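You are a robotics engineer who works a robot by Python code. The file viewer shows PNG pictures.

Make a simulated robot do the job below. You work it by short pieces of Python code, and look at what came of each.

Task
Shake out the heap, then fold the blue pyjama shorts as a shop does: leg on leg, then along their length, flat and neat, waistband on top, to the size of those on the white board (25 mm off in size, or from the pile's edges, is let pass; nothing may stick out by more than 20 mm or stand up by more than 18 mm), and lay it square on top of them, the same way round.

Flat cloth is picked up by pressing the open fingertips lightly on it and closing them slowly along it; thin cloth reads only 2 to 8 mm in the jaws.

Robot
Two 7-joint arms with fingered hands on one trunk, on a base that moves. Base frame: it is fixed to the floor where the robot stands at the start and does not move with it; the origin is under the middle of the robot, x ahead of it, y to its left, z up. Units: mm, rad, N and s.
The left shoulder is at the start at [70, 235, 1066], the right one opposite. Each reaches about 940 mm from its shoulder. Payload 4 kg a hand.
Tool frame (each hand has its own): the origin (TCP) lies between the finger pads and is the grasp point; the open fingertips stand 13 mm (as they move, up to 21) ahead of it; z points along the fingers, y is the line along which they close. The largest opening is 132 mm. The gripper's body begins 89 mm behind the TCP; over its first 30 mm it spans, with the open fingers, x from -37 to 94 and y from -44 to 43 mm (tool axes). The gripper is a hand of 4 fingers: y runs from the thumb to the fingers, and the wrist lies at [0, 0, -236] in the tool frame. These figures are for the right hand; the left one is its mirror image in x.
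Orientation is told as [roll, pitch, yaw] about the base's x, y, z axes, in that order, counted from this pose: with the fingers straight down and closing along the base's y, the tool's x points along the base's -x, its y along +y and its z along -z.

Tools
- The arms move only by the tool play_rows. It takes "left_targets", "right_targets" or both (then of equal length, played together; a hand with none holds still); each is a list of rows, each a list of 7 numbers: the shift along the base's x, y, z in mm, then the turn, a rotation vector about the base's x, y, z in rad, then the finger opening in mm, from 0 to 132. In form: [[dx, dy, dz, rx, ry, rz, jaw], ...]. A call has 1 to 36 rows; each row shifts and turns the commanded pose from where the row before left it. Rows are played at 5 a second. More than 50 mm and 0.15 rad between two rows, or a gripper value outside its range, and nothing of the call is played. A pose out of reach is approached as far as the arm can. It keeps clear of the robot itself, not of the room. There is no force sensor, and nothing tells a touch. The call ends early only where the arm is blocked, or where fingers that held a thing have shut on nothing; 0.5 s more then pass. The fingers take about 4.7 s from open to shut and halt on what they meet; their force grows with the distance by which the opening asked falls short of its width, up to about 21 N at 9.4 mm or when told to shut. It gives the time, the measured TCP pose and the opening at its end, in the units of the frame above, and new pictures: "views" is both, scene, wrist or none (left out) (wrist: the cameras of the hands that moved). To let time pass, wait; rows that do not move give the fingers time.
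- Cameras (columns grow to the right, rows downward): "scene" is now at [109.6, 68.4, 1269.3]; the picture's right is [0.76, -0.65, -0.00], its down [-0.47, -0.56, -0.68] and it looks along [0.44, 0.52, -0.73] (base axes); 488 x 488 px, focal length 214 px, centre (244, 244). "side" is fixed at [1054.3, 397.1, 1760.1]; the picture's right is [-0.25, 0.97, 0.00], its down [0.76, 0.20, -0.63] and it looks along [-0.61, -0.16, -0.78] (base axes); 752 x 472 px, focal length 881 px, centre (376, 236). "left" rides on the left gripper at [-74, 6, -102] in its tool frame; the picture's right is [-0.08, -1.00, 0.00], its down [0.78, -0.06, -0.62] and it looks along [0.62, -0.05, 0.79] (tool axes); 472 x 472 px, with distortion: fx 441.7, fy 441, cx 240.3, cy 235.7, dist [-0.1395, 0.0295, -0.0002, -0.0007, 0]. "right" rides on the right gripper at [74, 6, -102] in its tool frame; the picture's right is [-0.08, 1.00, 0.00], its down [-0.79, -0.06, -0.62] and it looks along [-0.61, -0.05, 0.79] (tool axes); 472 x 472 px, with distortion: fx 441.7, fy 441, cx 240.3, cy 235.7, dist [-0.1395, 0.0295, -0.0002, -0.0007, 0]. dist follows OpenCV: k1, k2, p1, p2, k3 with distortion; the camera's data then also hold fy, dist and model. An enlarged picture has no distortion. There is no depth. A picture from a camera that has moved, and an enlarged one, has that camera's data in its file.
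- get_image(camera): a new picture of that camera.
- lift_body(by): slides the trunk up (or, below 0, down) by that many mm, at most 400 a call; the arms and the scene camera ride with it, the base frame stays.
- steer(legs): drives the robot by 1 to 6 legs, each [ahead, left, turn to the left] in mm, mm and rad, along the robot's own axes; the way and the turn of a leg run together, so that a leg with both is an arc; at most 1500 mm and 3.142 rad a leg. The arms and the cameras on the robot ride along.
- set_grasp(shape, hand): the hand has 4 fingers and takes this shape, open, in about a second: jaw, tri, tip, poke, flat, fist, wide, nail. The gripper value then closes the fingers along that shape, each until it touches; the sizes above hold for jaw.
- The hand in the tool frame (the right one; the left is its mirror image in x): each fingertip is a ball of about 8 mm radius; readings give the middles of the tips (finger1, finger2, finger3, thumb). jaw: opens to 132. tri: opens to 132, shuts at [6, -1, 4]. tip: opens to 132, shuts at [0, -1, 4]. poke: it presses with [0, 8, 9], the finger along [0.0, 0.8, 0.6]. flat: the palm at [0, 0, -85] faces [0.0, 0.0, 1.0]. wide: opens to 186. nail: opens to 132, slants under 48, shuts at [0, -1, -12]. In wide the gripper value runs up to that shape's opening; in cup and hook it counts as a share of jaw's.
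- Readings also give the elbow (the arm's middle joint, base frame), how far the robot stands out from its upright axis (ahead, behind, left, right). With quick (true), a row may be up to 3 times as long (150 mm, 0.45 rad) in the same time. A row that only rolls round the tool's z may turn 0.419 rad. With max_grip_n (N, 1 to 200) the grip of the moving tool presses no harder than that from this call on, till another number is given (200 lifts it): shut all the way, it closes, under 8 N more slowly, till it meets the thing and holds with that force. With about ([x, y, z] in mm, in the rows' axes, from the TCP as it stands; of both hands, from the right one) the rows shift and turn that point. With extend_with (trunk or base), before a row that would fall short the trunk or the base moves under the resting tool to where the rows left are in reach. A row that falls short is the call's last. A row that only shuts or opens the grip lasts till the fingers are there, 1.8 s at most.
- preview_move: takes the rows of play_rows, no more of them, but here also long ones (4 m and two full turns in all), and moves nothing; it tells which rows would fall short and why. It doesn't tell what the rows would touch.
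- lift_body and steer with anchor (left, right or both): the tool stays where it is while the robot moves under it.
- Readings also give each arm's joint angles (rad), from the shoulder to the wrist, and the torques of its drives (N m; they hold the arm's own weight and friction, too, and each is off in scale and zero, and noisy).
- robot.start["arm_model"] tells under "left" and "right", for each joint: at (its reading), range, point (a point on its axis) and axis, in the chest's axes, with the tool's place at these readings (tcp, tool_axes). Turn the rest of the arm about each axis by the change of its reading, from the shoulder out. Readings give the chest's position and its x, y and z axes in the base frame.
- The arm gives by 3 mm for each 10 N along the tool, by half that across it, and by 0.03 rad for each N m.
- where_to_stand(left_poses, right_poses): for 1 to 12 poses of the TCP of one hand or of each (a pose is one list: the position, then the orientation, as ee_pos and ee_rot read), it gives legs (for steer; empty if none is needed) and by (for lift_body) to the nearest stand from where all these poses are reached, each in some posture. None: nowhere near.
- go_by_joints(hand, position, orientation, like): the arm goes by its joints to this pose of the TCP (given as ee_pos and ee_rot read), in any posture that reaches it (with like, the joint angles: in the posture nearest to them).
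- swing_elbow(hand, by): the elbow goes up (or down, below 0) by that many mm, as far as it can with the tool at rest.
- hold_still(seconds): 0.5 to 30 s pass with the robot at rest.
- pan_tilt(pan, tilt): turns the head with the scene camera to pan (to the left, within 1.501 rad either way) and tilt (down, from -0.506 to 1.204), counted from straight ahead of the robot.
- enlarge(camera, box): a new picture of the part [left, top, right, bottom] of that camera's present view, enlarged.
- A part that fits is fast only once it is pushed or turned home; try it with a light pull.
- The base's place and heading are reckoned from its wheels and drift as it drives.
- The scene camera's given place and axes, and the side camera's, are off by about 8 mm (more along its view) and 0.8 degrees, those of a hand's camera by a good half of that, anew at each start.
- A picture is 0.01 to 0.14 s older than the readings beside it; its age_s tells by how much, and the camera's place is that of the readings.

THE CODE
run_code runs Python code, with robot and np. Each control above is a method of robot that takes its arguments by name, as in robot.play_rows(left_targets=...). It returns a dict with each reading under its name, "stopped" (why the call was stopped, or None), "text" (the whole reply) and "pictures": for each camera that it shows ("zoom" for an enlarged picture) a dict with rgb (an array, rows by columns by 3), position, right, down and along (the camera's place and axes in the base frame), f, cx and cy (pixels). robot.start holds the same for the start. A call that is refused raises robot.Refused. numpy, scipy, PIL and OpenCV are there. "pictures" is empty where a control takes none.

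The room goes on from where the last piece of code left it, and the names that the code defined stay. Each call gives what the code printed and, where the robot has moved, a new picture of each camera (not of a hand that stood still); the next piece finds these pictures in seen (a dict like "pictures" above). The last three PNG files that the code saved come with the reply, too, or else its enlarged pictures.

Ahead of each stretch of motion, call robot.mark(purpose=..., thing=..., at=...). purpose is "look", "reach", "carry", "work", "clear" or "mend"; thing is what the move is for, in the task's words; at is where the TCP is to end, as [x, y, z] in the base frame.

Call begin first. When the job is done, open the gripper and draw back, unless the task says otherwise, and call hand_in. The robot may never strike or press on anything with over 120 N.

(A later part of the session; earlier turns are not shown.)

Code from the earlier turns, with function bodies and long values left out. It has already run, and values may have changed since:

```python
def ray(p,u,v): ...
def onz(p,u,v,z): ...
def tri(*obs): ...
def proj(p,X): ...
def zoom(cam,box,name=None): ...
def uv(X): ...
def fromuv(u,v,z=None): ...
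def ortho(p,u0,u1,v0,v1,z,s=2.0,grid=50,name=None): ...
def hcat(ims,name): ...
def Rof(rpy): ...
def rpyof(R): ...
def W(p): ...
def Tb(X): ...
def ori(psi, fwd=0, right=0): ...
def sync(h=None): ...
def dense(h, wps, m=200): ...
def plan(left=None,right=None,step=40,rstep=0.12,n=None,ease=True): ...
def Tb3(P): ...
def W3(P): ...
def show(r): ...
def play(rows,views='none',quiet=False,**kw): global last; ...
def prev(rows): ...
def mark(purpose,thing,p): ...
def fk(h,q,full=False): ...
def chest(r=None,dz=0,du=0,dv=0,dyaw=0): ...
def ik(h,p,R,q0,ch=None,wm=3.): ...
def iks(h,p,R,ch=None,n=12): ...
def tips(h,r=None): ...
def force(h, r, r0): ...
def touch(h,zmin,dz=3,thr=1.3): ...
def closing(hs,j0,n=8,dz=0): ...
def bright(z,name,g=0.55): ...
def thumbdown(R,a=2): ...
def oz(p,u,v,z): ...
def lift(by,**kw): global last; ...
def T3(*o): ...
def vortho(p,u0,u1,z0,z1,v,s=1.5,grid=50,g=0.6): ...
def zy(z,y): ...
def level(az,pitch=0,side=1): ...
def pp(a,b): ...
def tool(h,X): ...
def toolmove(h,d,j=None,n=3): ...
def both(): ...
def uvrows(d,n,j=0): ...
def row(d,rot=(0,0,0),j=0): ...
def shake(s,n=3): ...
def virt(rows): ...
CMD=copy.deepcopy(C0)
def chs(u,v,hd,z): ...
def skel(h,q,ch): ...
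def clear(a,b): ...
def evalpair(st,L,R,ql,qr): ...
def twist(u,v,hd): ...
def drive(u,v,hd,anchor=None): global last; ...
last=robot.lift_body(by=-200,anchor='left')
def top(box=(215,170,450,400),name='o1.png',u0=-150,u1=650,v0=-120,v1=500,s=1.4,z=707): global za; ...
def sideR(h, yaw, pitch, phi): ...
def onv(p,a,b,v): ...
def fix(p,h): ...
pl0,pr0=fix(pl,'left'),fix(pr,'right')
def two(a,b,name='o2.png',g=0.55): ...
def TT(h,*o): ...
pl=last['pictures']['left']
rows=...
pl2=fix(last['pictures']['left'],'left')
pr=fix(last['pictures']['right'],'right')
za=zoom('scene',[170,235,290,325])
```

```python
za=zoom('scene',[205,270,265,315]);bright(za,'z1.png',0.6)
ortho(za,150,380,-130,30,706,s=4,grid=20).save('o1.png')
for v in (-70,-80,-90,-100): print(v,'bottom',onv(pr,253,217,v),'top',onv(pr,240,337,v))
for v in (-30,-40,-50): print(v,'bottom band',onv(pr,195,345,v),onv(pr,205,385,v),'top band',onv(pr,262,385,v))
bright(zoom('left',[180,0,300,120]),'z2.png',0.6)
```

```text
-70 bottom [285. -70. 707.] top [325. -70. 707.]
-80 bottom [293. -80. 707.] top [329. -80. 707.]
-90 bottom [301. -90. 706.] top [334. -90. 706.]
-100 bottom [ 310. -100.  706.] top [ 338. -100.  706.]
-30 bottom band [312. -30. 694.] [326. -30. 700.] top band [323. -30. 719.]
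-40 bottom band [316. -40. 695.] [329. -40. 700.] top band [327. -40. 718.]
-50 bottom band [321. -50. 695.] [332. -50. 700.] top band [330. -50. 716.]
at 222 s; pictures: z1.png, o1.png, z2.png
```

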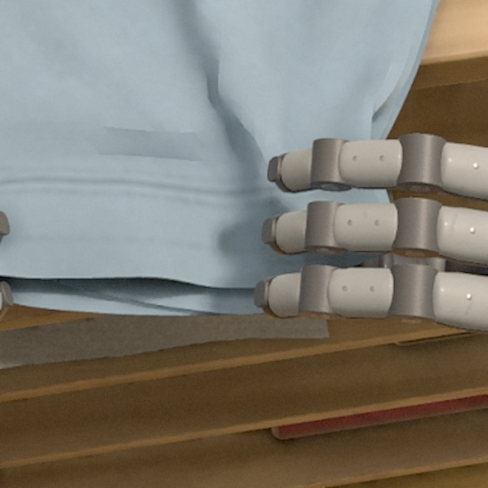

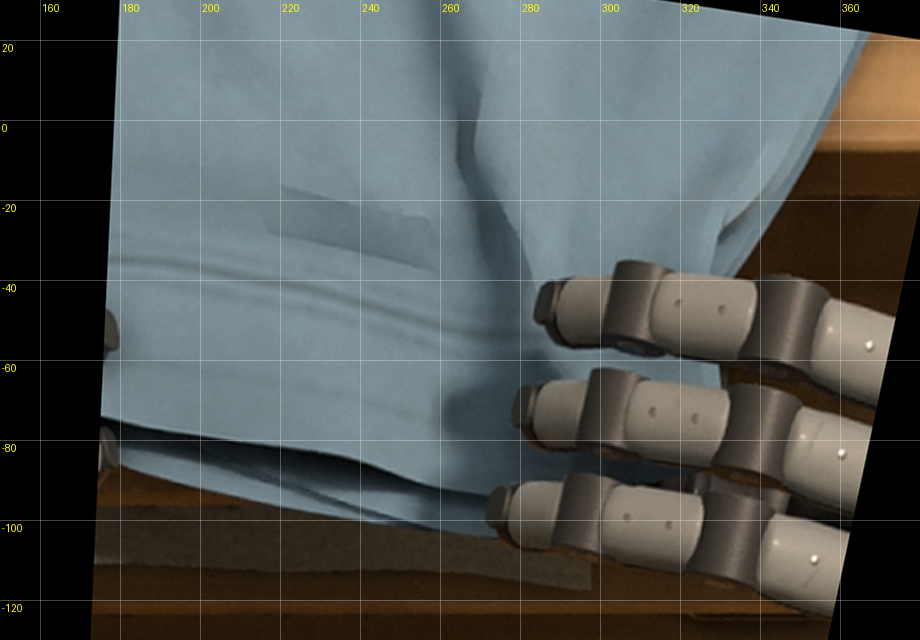

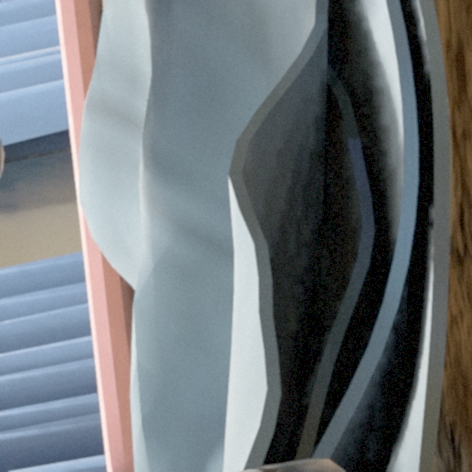

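```python
play({'right':np.array([row((3,1,0),j=30),row((3,1,0),j=24)]+[row((0,0,0),j=j) for j in (18,12,6,0,0)])},views='wrist')
bright(last['pictures']['right'],'z1.png',0.55)
top((185,175,300,320),u0=80,u1=560,v0=-130,v1=440,s=1.5,name='o1.png')
```

```text
t 224.4 stopped None ["right joints allow a turn about the tool's z of: [3.142, -3.84]"]
left [168.1 -53.9 707.6] err [ 0.1  0.1 -0.4] rerr 0.008 w 4.8 q [ 0.65  0.96 -1.68  1.61  0.26  0.72  0.56] elb [-255. -273.  977.]
   tips [[-23.3, -0.4, 0.7], [-0.1, 15.1, 6.6], [23.4, 6.5, 2.7], [0.3, -4.2, -0.3]] tq [11.29, 7.03, 6.37, 5.13, 1.26, 0.77, -0.1]
right [299. -76. 708.] err [-1. -0.  0.] rerr 0.005 w 7.7 q [ 0.59  0.95 -1.68  1.7   0.31  0.61  0.52] elb [ 745. -285.  968.]
   tips [[23.4, 2.0, 0.6], [0.0, 14.2, 4.9], [-23.1, 7.4, 3.7], [0.5, -5.5, 0.6]] tq [10.05, 6.97, 5.18, 6.14, 1.15, 0.87, 0.03]
chest [ 245.6 -476.2 1158.4] hd 89.9
at 225 s; pictures: scene, right, side, z1.png, o1.png
```

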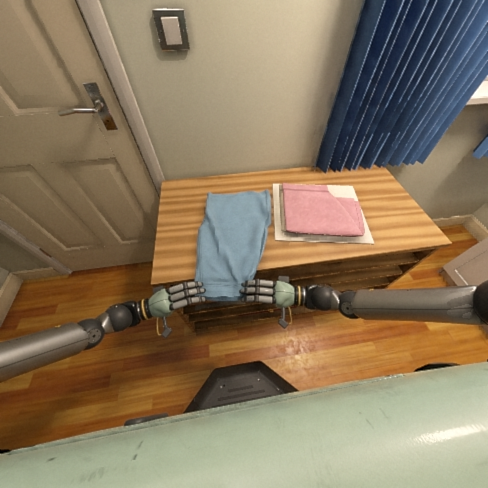

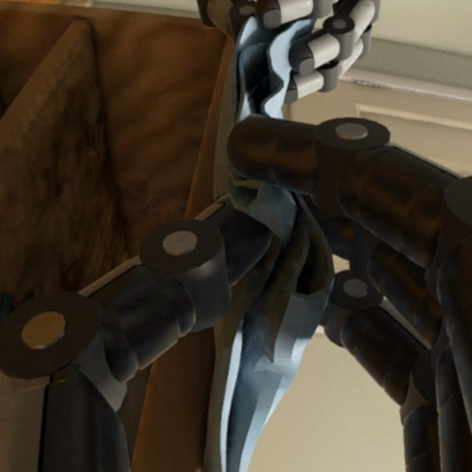

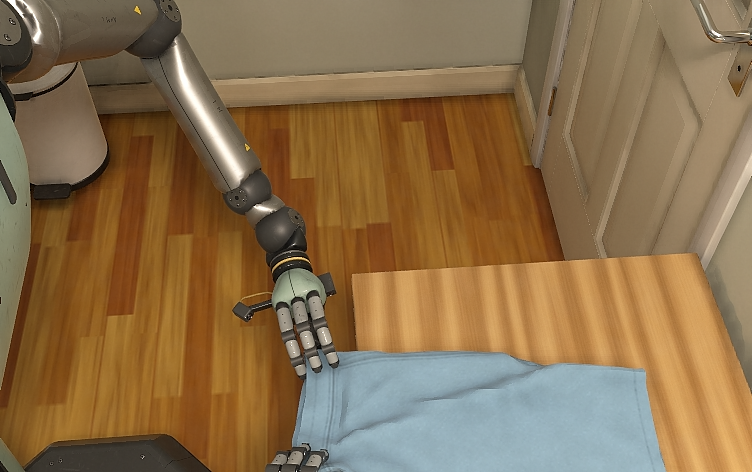

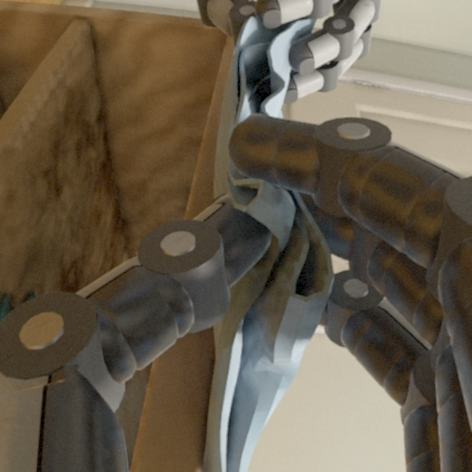

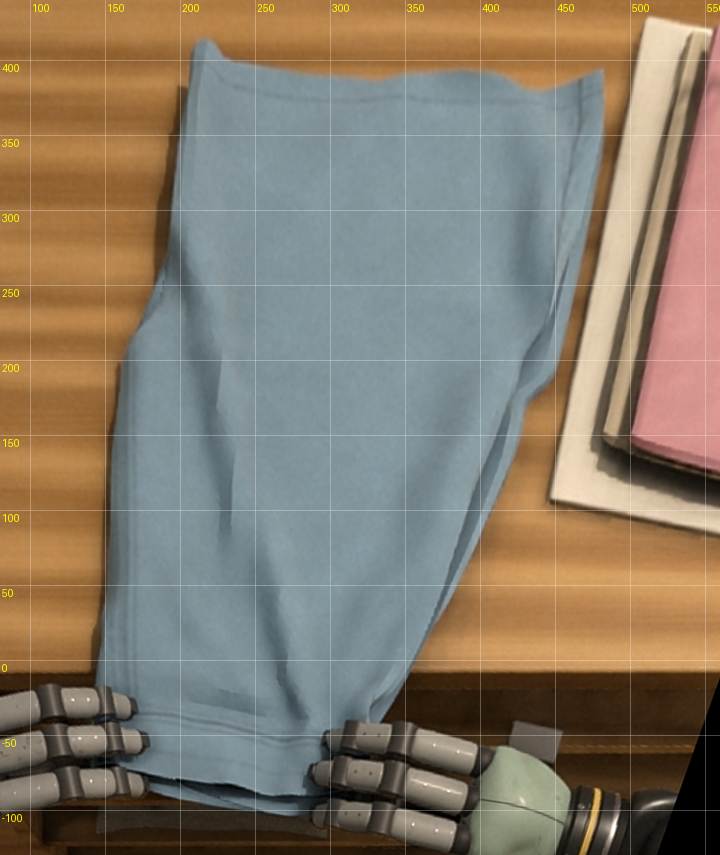

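```python
rows=plan(left=[((168,-105,730),sideR('left',8,6,185),0),((172,-150,772),sideR('left',5,8,198),0),((174,-182,835),sideR('left',4,10,212),0)],
          right=[((303,-123,730),sideR('right',16,6,185),0),((308,-163,772),sideR('right',15,8,198),0),((310,-192,838),sideR('right',14,10,212),0)],step=22)
prev(rows);play(rows,views='both')
top((165,195,300,340),u0=80,u1=560,v0=-130,v1=440,s=1.5,name='o1.png');bright(za,'z1.png',0.7)
```

```text
11 rows: every row is in reach
left fingertips at the last pose, as now bent (base frame): [[541.0, 34.0, 846.0], [535.0, 61.0, 846.0], [524.0, 72.0, 827.0], [531.0, 48.0, 831.0]]
right fingertips at the last pose, as now bent (base frame): [[659.0, 66.0, 851.0], [652.0, 91.0, 849.0], [657.0, 108.0, 832.0], [662.0, 82.0, 833.0]]
t 227.2 stopped None ["left joints allow a turn about the tool's z of: [4.189, -1.745]", "right joints allow a turn about the tool's z of: [1.745, -4.014]"]
left [ 173.9 -182.6  834.7] err [-0.1 -0.6 -0.3] rerr 0.007 w 2.6 q [ 0.73  1.35 -1.66  2.26 -0.04  0.48  1.19] elb [-322. -340. 1078.]
   tips [[-22.7, -1.1, 0.6], [-0.1, 15.1, 6.6], [22.7, 5.1, 3.4], [0.4, -2.8, -0.1]] tq [7.15, 7.58, 6.1, 6.45, 1.18, 0.95, -0.11]
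right [ 308.4 -192.   838.4] err [-1.6  0.   0.4] rerr 0.005 w 3.4 q [ 0.53  1.37 -1.62  2.36  0.14  0.31  1.11] elb [ 816. -361. 1073.]
   tips [[22.5, -1.1, 1.7], [0.6, 15.0, 5.9], [-22.7, 4.6, 2.8], [0.4, -5.3, 1.2]] tq [5.11, 8.56, 4.22, 7.49, 1.11, 1.0, 0.0]
chest [ 245.7 -477.  1158.2] hd 89.9
at 227 s; pictures: scene, right, left, side, o1.png, z1.png
```

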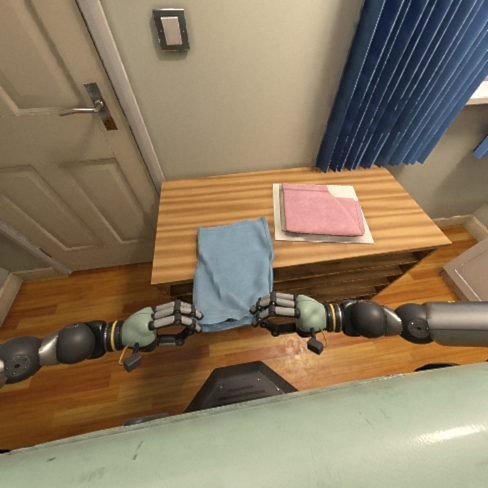

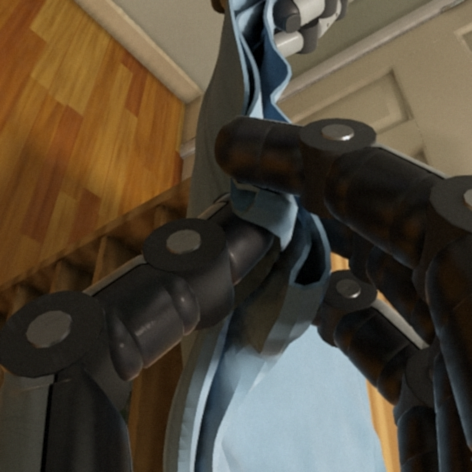

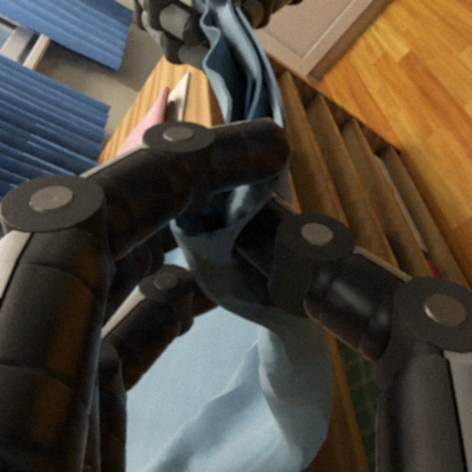

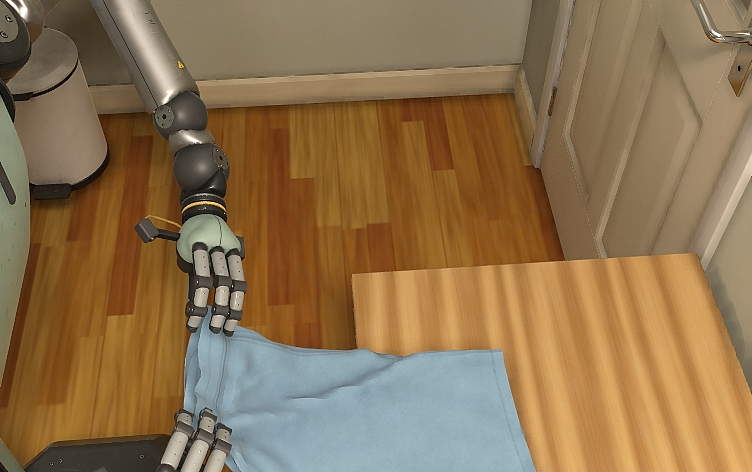

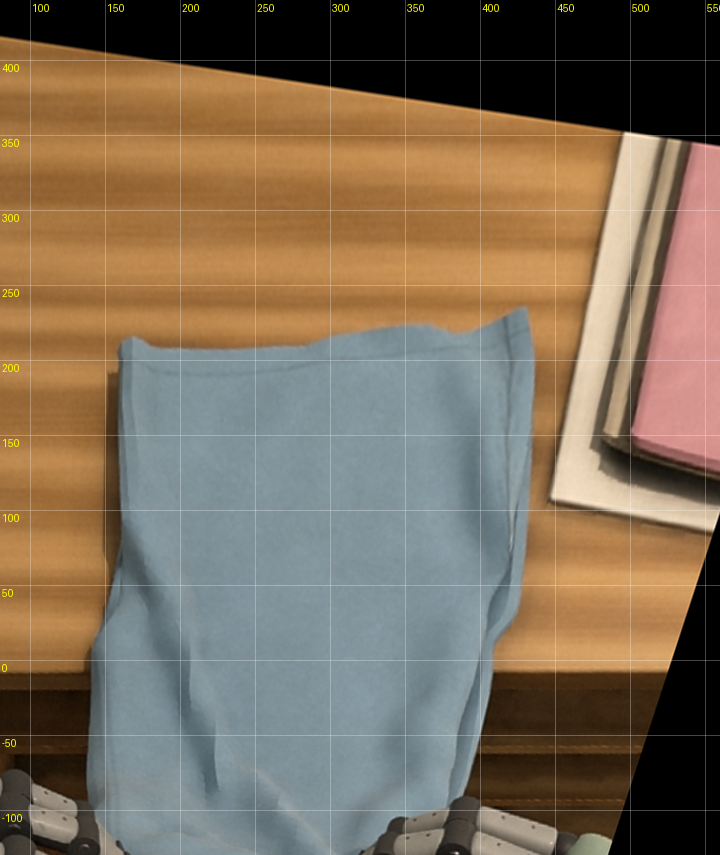

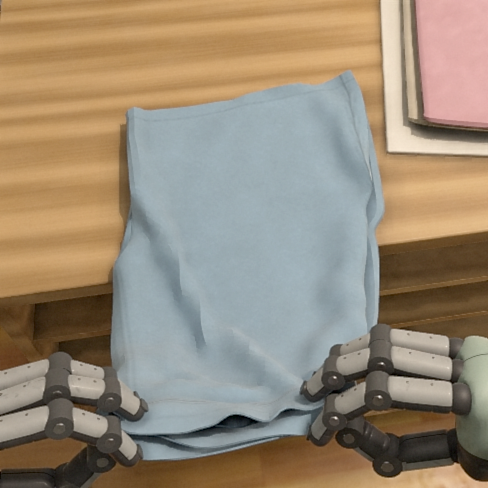

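```python
import inspect
s=robot.get_image(camera='side')
sc=robot.get_image(camera='scene')
print(s['pictures'].keys(), sc['pictures'].keys())
from PIL import Image
Image.fromarray(s['pictures']['side']['rgb']).resize((1504,944)).save('side.png')
Image.fromarray(sc['pictures']['scene']['rgb']).resize((976,976)).save('scene.png')
```

```text
dict_keys(['side']) dict_keys(['scene'])
at 227 s; pictures: side.png, scene.png
```

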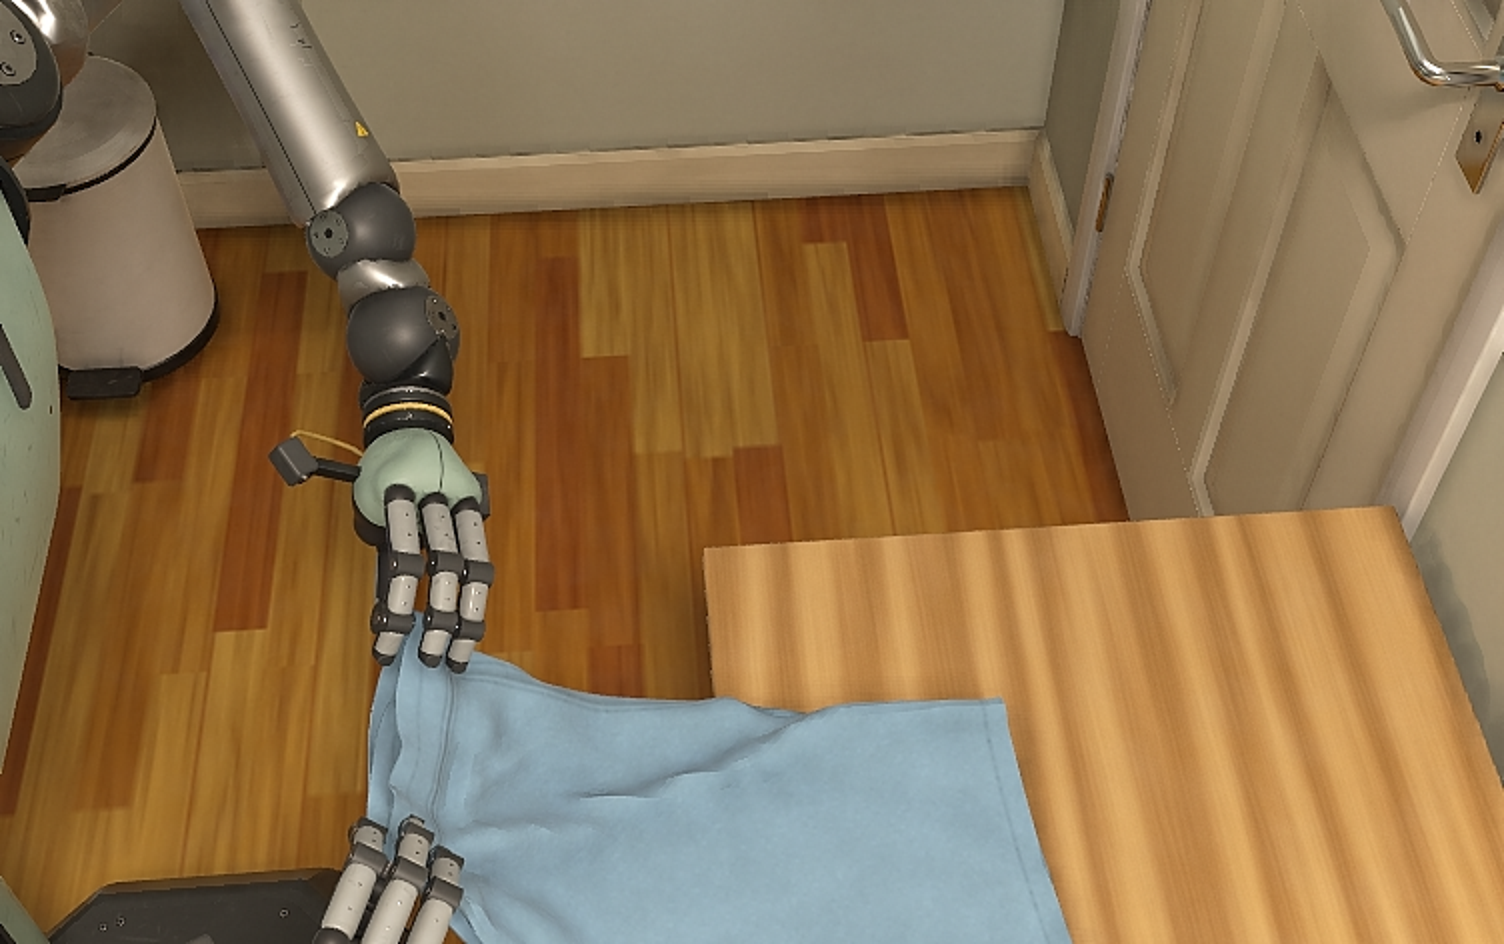

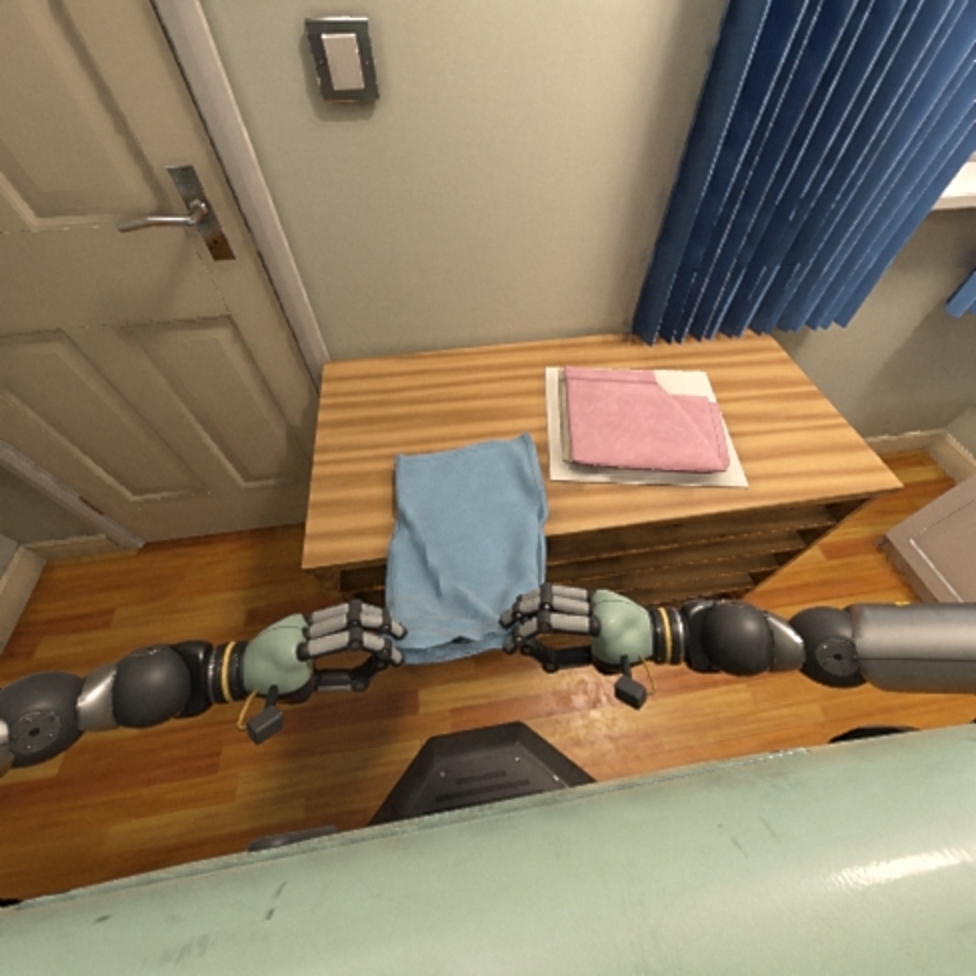

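```python
top(box=(170,190,320,340),name='o1.png',u0=50,u1=550,v0=-120,v1=320,s=2,z=707)
z2=zoom('scene',(260,150,390,280)); ortho(z2,420,900,0,460,730,s=2).save('o2.png')
z3=zoom('scene',(170,190,320,340),'z3.png')
show(last)
print({h:(Tb(CMD[h][0]).round(1),CMD[h][2]) for h in CMD})
```

```text
t 227.2 stopped None ["left joints allow a turn about the tool's z of: [4.189, -1.745]", "right joints allow a turn about the tool's z of: [1.745, -4.014]"]
left [ 173.9 -182.6  834.7] err [-0.1 -0.6 -0.3] rerr 0.007 w 2.6 q [ 0.73  1.35 -1.66  2.26 -0.04  0.48  1.19] elb [-322. -340. 1078.]
   tips [[-22.7, -1.1, 0.6], [-0.1, 15.1, 6.6], [22.7, 5.1, 3.4], [0.4, -2.8, -0.1]] tq [7.15, 7.58, 6.1, 6.45, 1.18, 0.95, -0.11]
right [ 308.4 -192.   838.4] err [-1.6  0.   0.4] rerr 0.005 w 3.4 q [ 0.53  1.37 -1.62  2.36  0.14  0.31  1.11] elb [ 816. -361. 1073.]
   tips [[22.5, -1.1, 1.7], [0.6, 15.0, 5.9], [-22.7, 4.6, 2.8], [0.4, -5.3, 1.2]] tq [5.11, 8.56, 4.22, 7.49, 1.11, 1.0, 0.0]
chest [ 245.7 -477.  1158.2] hd 89.9
{'left': (array([ 174., -182.,  835.]), 0.0), 'right': (array([ 310., -192.,  838.]), 0.0)}
at 227 s; pictures: o1.png, o2.png, z3.png
```

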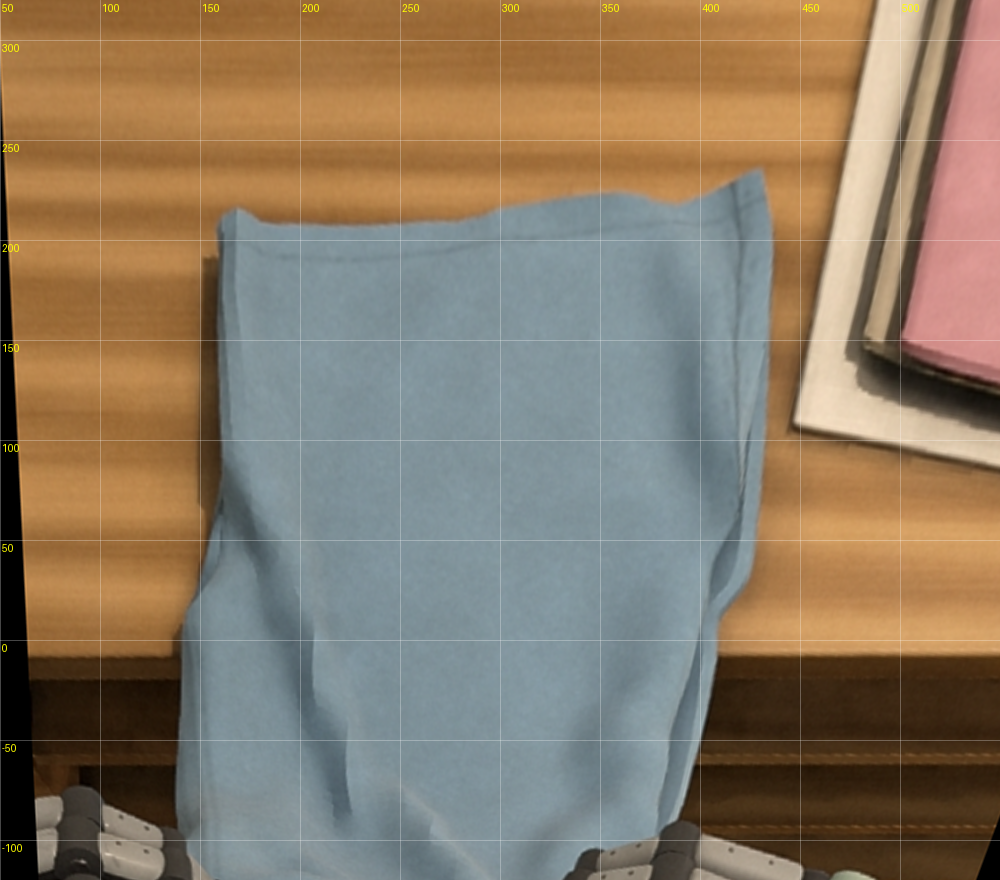

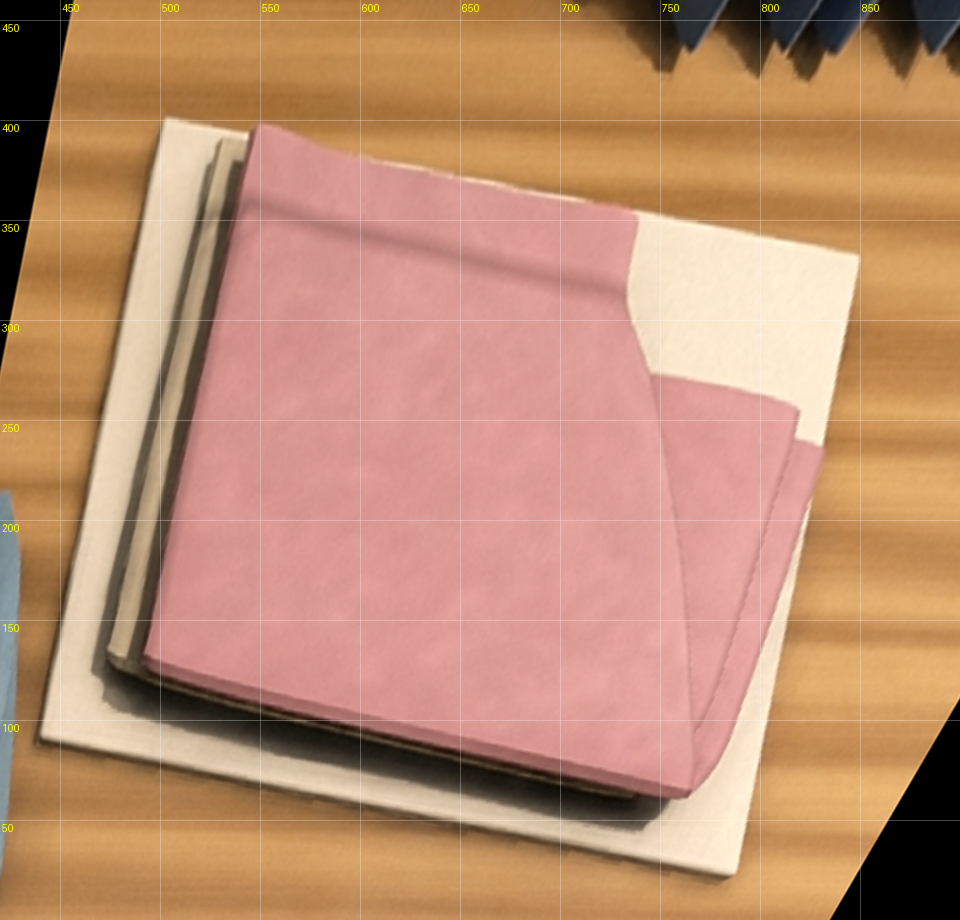

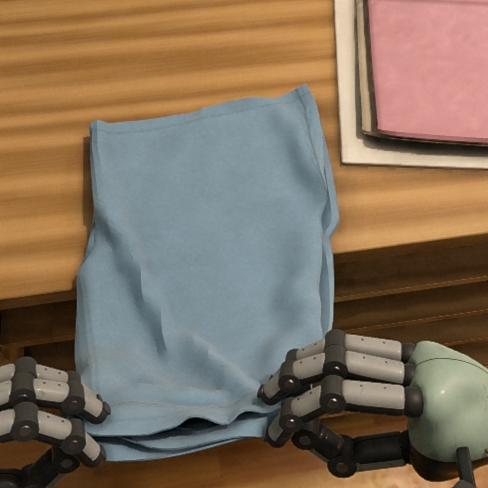

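```python
rows=plan(left=[((176,-190,886),sideR('left',0,10,238),0)],right=[((309,-208,888),sideR('right',16,10,238),0)],step=14,rstep=0.1)
prev(rows)
mark('work','blue pyjama shorts: fold along their length',(309,-208,888))
play(rows)
top(box=(170,190,320,340),name='o1.png',u0=50,u1=550,v0=-120,v1=320,s=2,z=707)
Image.fromarray(za['rgb']).resize((976,976)).save('z3.png')
```

```text
7 rows: right hand would fall short: row 7 (row 7: joint 4 at its end (1 is at the shoulder); short by 6.0 mm and 0.035 rad; the last pose is in reach with the trunk moved by 50.0 mm; with extend_with the robot looks for a place from which the rows are in reach)
left fingertips at the last pose, as now bent (base frame): [[543.0, 33.0, 904.0], [538.0, 58.0, 892.0], [530.0, 59.0, 868.0], [536.0, 41.0, 884.0]]
right fingertips at the last pose, as now bent (base frame): [[662.0, 55.0, 906.0], [657.0, 81.0, 895.0], [664.0, 87.0, 872.0], [665.0, 65.0, 885.0]]
t 229.3 stopped None ['right hand out of reach, approached as far as the arm can: row 7 (row 7: joint 4 at its end (1 is at the shoulder); short by 6.0 mm and 0.035 rad)', "left joints allow a turn about the tool's z of: [4.712, -1.222]", "right joints allow a turn about the tool's z of: [1.396, -4.363]"]
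left [ 175.9 -191.1  886.2] err [-0.1 -1.1  0.2] rerr 0.007 w 0.5 q [ 0.79  1.43 -1.57  2.37 -0.14  0.5   1.73] elb [-329. -350. 1101.]
   tips [[-22.1, -2.4, 1.3], [-0.4, 14.9, 7.2], [22.7, 3.8, 2.9], [0.4, -2.8, -0.1]] tq [6.42, 6.68, 6.23, 5.74, 1.53, 0.99, -0.12]
right [ 308.6 -205.2  882.6] err [-0.4  2.8 -5.4] rerr 0.033 w 3.4 q [ 0.74  1.47 -1.84  2.51  0.19  0.26  1.51] elb [ 825. -373. 1105.]
   tips [[22.5, -1.1, 1.7], [0.6, 15.0, 5.9], [-22.7, 4.6, 2.8], [0.6, -5.0, 0.4]] tq [4.47, 8.16, 4.04, 8.19, 1.07, 0.94, -0.02]
chest [ 245.7 -477.2 1157.9] hd 89.9
at 229 s; pictures: scene, right, left, side, o1.png, z3.png
```

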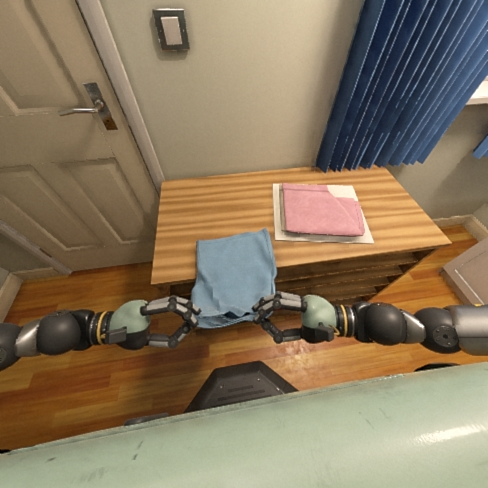

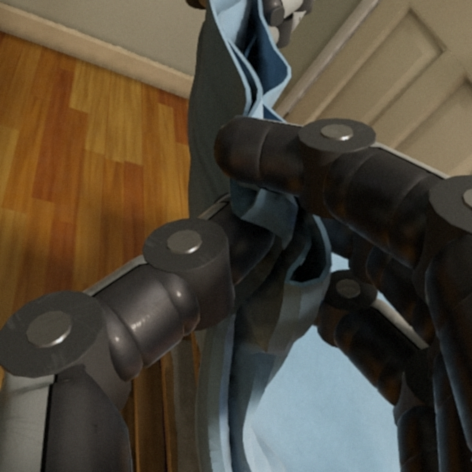

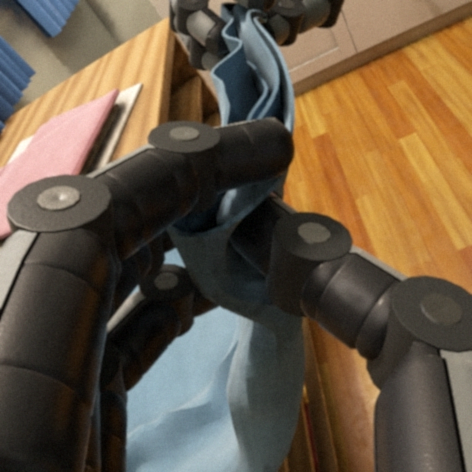

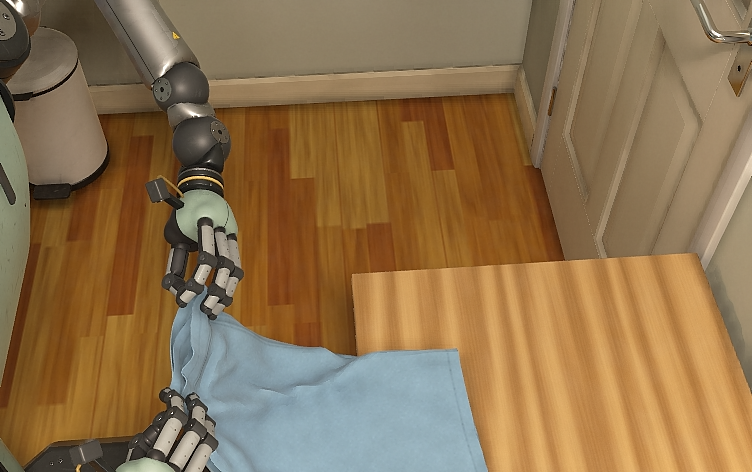

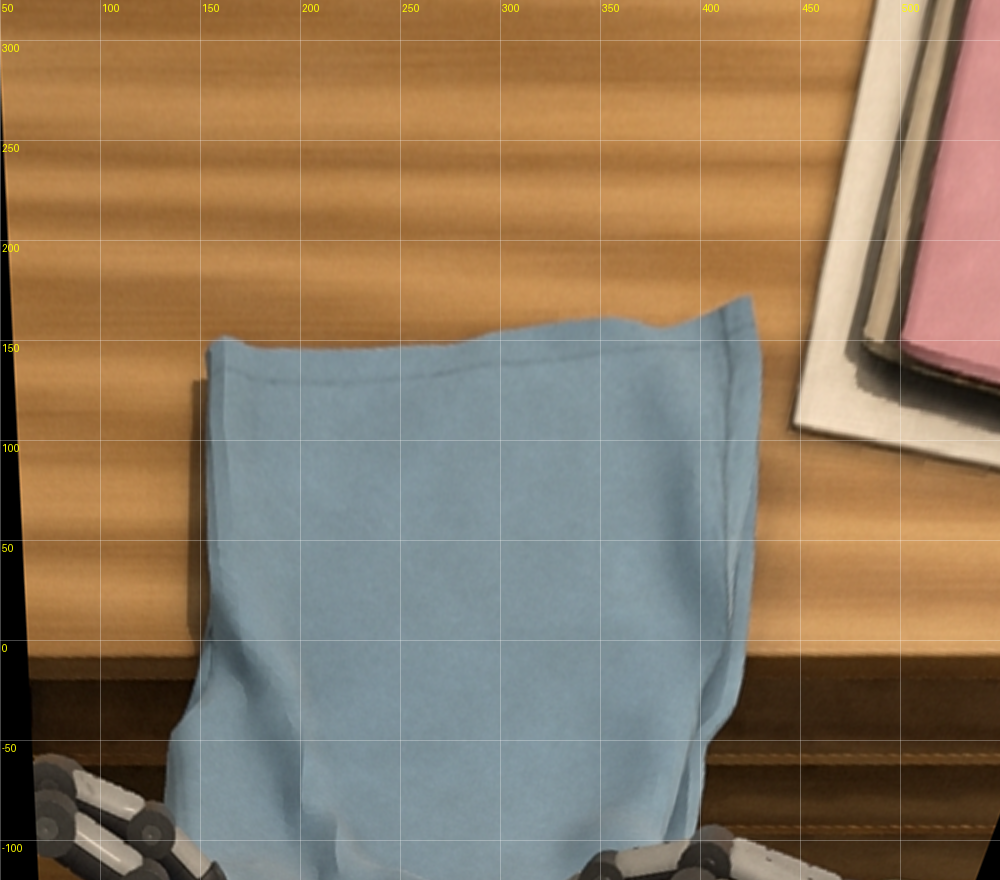

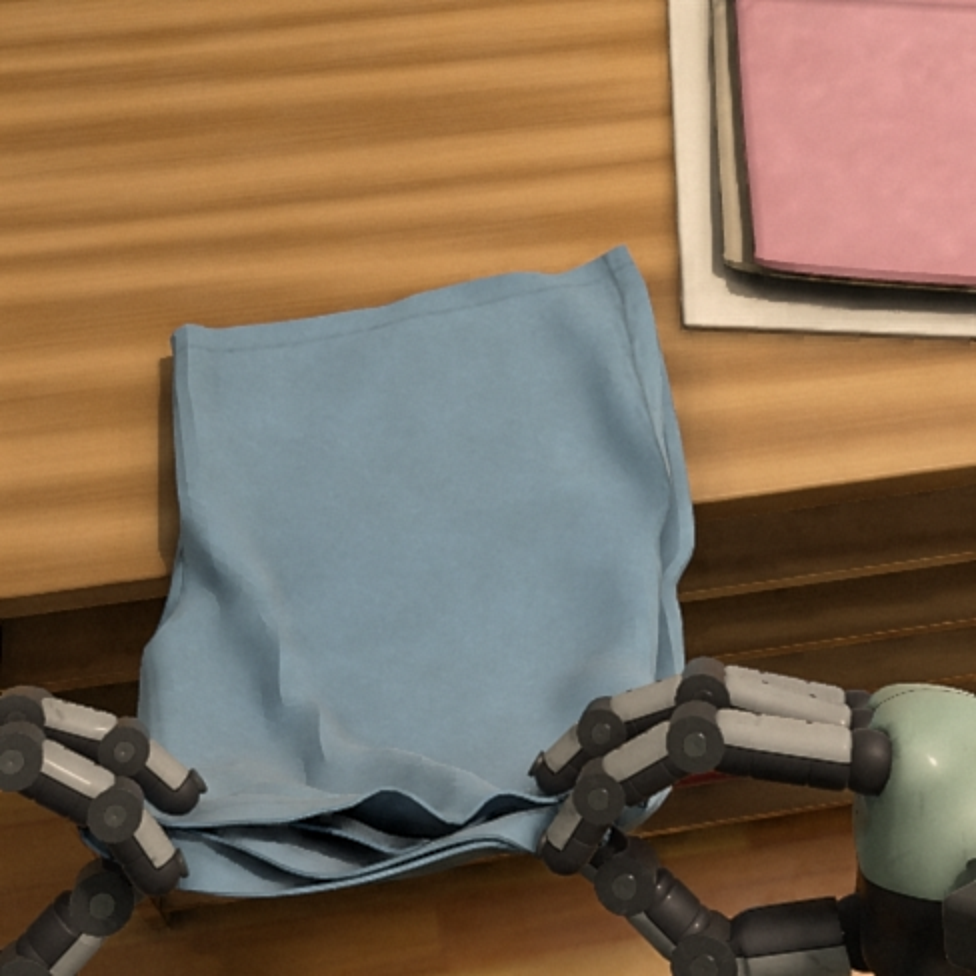

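```python
def foldpath(yl=14,yr=18,pf=28,phf=318):
    L=[((175,-120,932),sideR('left',2,10,255),0),((172,-45,955),sideR('left',4,12,270),0),((168,40,932),sideR('left',8,16,285),0),((164,118,862),sideR('left',yl-2,22,302),0),((162,168,790),sideR('left',yl,pf-2,phf-4),0),((161,186,758),sideR('left',yl,pf,phf),0)]
    Rr=[((309,-128,932),sideR('right',14,10,255),0),((306,-47,955),sideR('right',14,12,270),0),((302,42,932),sideR('right',15,16,285),0),((298,123,862),sideR('right',yr-1,22,302),0),((296,175,790),sideR('right',yr,pf-2,phf-4),0),((295,193,758),sideR('right',yr,pf,phf),0)]
    return plan(left=L,right=Rr,step=24,rstep=0.1)
for a in [(14,18,28,318),(20,22,28,318),(8,10,25,320)]:
    rows=foldpath(*a);print(a);prev(rows)
ql=np.array(last['left_joint angles']);qr=np.array(last['right_joint angles'])
```

```text
(14, 18, 28, 318)
23 rows: every row is in reach
left fingertips at the last pose, as now bent (base frame): [[399.0, 411.0, 774.0], [394.0, 404.0, 746.0], [400.0, 380.0, 739.0], [401.0, 392.0, 760.0]]
right fingertips at the last pose, as now bent (base frame): [[511.0, 460.0, 769.0], [520.0, 458.0, 742.0], [528.0, 436.0, 733.0], [520.0, 443.0, 756.0]]
(20, 22, 28, 318)
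23 rows: every row is in reach
left fingertips at the last pose, as now bent (base frame): [[398.0, 410.0, 774.0], [393.0, 404.0, 746.0], [401.0, 380.0, 739.0], [401.0, 393.0, 760.0]]
right fingertips at the last pose, as now bent (base frame): [[512.0, 461.0, 769.0], [521.0, 458.0, 742.0], [527.0, 436.0, 733.0], [519.0, 443.0, 756.0]]
(8, 10, 25, 320)
23 rows: every row is in reach
left fingertips at the last pose, as now bent (base frame): [[399.0, 411.0, 773.0], [396.0, 404.0, 745.0], [400.0, 379.0, 739.0], [400.0, 392.0, 760.0]]
right fingertips at the last pose, as now bent (base frame): [[511.0, 460.0, 768.0], [518.0, 457.0, 741.0], [528.0, 435.0, 733.0], [520.0, 443.0, 756.0]]
at 229 s; pictures: scene, side
```

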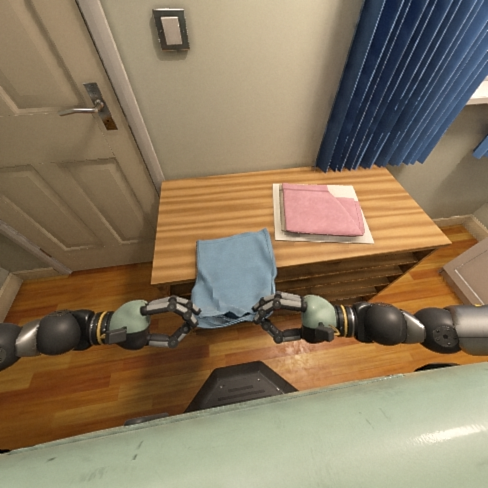

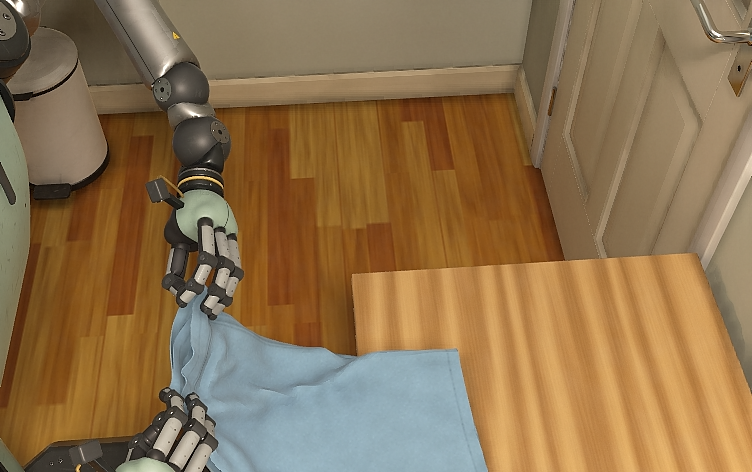

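```python
sync('right');CMD['right'][2]=0
L=[((175,-120,932),sideR('left',2,10,255),0),((172,-45,955),sideR('left',4,12,270),0),((168,40,932),sideR('left',6,16,285),0),((164,118,862),sideR('left',8,21,302),0),((162,165,795),sideR('left',8,24,314),0)]
Rr=[((309,-128,932),sideR('right',14,10,255),0),((306,-47,955),sideR('right',12,12,270),0),((302,42,932),sideR('right',11,16,285),0),((298,123,862),sideR('right',10,21,302),0),((296,172,795),sideR('right',10,24,314),0)]
rows=plan(left=L,right=Rr,step=22,rstep=0.1)
r=prev(rows)
if 'every row' in r['text']:
    mark('work','blue pyjama shorts: fold along their length',(295,205,750))
    play(rows)
    top(box=(170,190,320,340),name='o1.png',u0=50,u1=550,v0=-120,v1=320,s=2,z=712)
    Image.fromarray(za['rgb']).resize((976,976)).save('z3.png')
```

```text
23 rows: every row is in reach
left fingertips at the last pose, as now bent (base frame): [[408.0, 390.0, 812.0], [403.0, 386.0, 783.0], [407.0, 362.0, 775.0], [408.0, 373.0, 796.0]]
right fingertips at the last pose, as now bent (base frame): [[520.0, 437.0, 811.0], [527.0, 435.0, 784.0], [538.0, 415.0, 774.0], [530.0, 420.0, 798.0]]
t 234.5 stopped None ["left joints allow a turn about the tool's z of: [6.283, -0.524]", "right joints allow a turn about the tool's z of: [0.524, -6.283]"]
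left [162.5 164.2 794.2] err [ 0.5 -0.8 -0.8] rerr 0.007 w 0.0 q [ 1.    0.68 -1.19  1.18 -0.79  0.62  2.86] elb [-185. -160. 1012.]
   tips [[-22.1, -2.4, 1.3], [-0.4, 14.9, 7.2], [22.7, 3.8, 2.9], [-0.6, -2.2, -0.1]] tq [21.99, 3.82, 9.06, 4.1, 1.24, 0.65, -0.06]
right [296.  171.9 795. ] err [-0.  -0.1  0. ] rerr 0.003 w 3.4 q [ 1.02  0.65 -1.27  1.22 -0.67  0.56  2.97] elb [ 667. -154. 1013.]
   tips [[22.5, -1.1, 1.7], [0.2, 15.5, 7.5], [-22.7, 4.6, 2.8], [0.2, -4.5, -0.1]] tq [21.21, 3.16, 8.1, 4.53, 1.3, 0.68, -0.01]
chest [ 245.4 -474.1 1158.7] hd 89.9
at 235 s; pictures: scene, right, left, side, o1.png, z3.png
```

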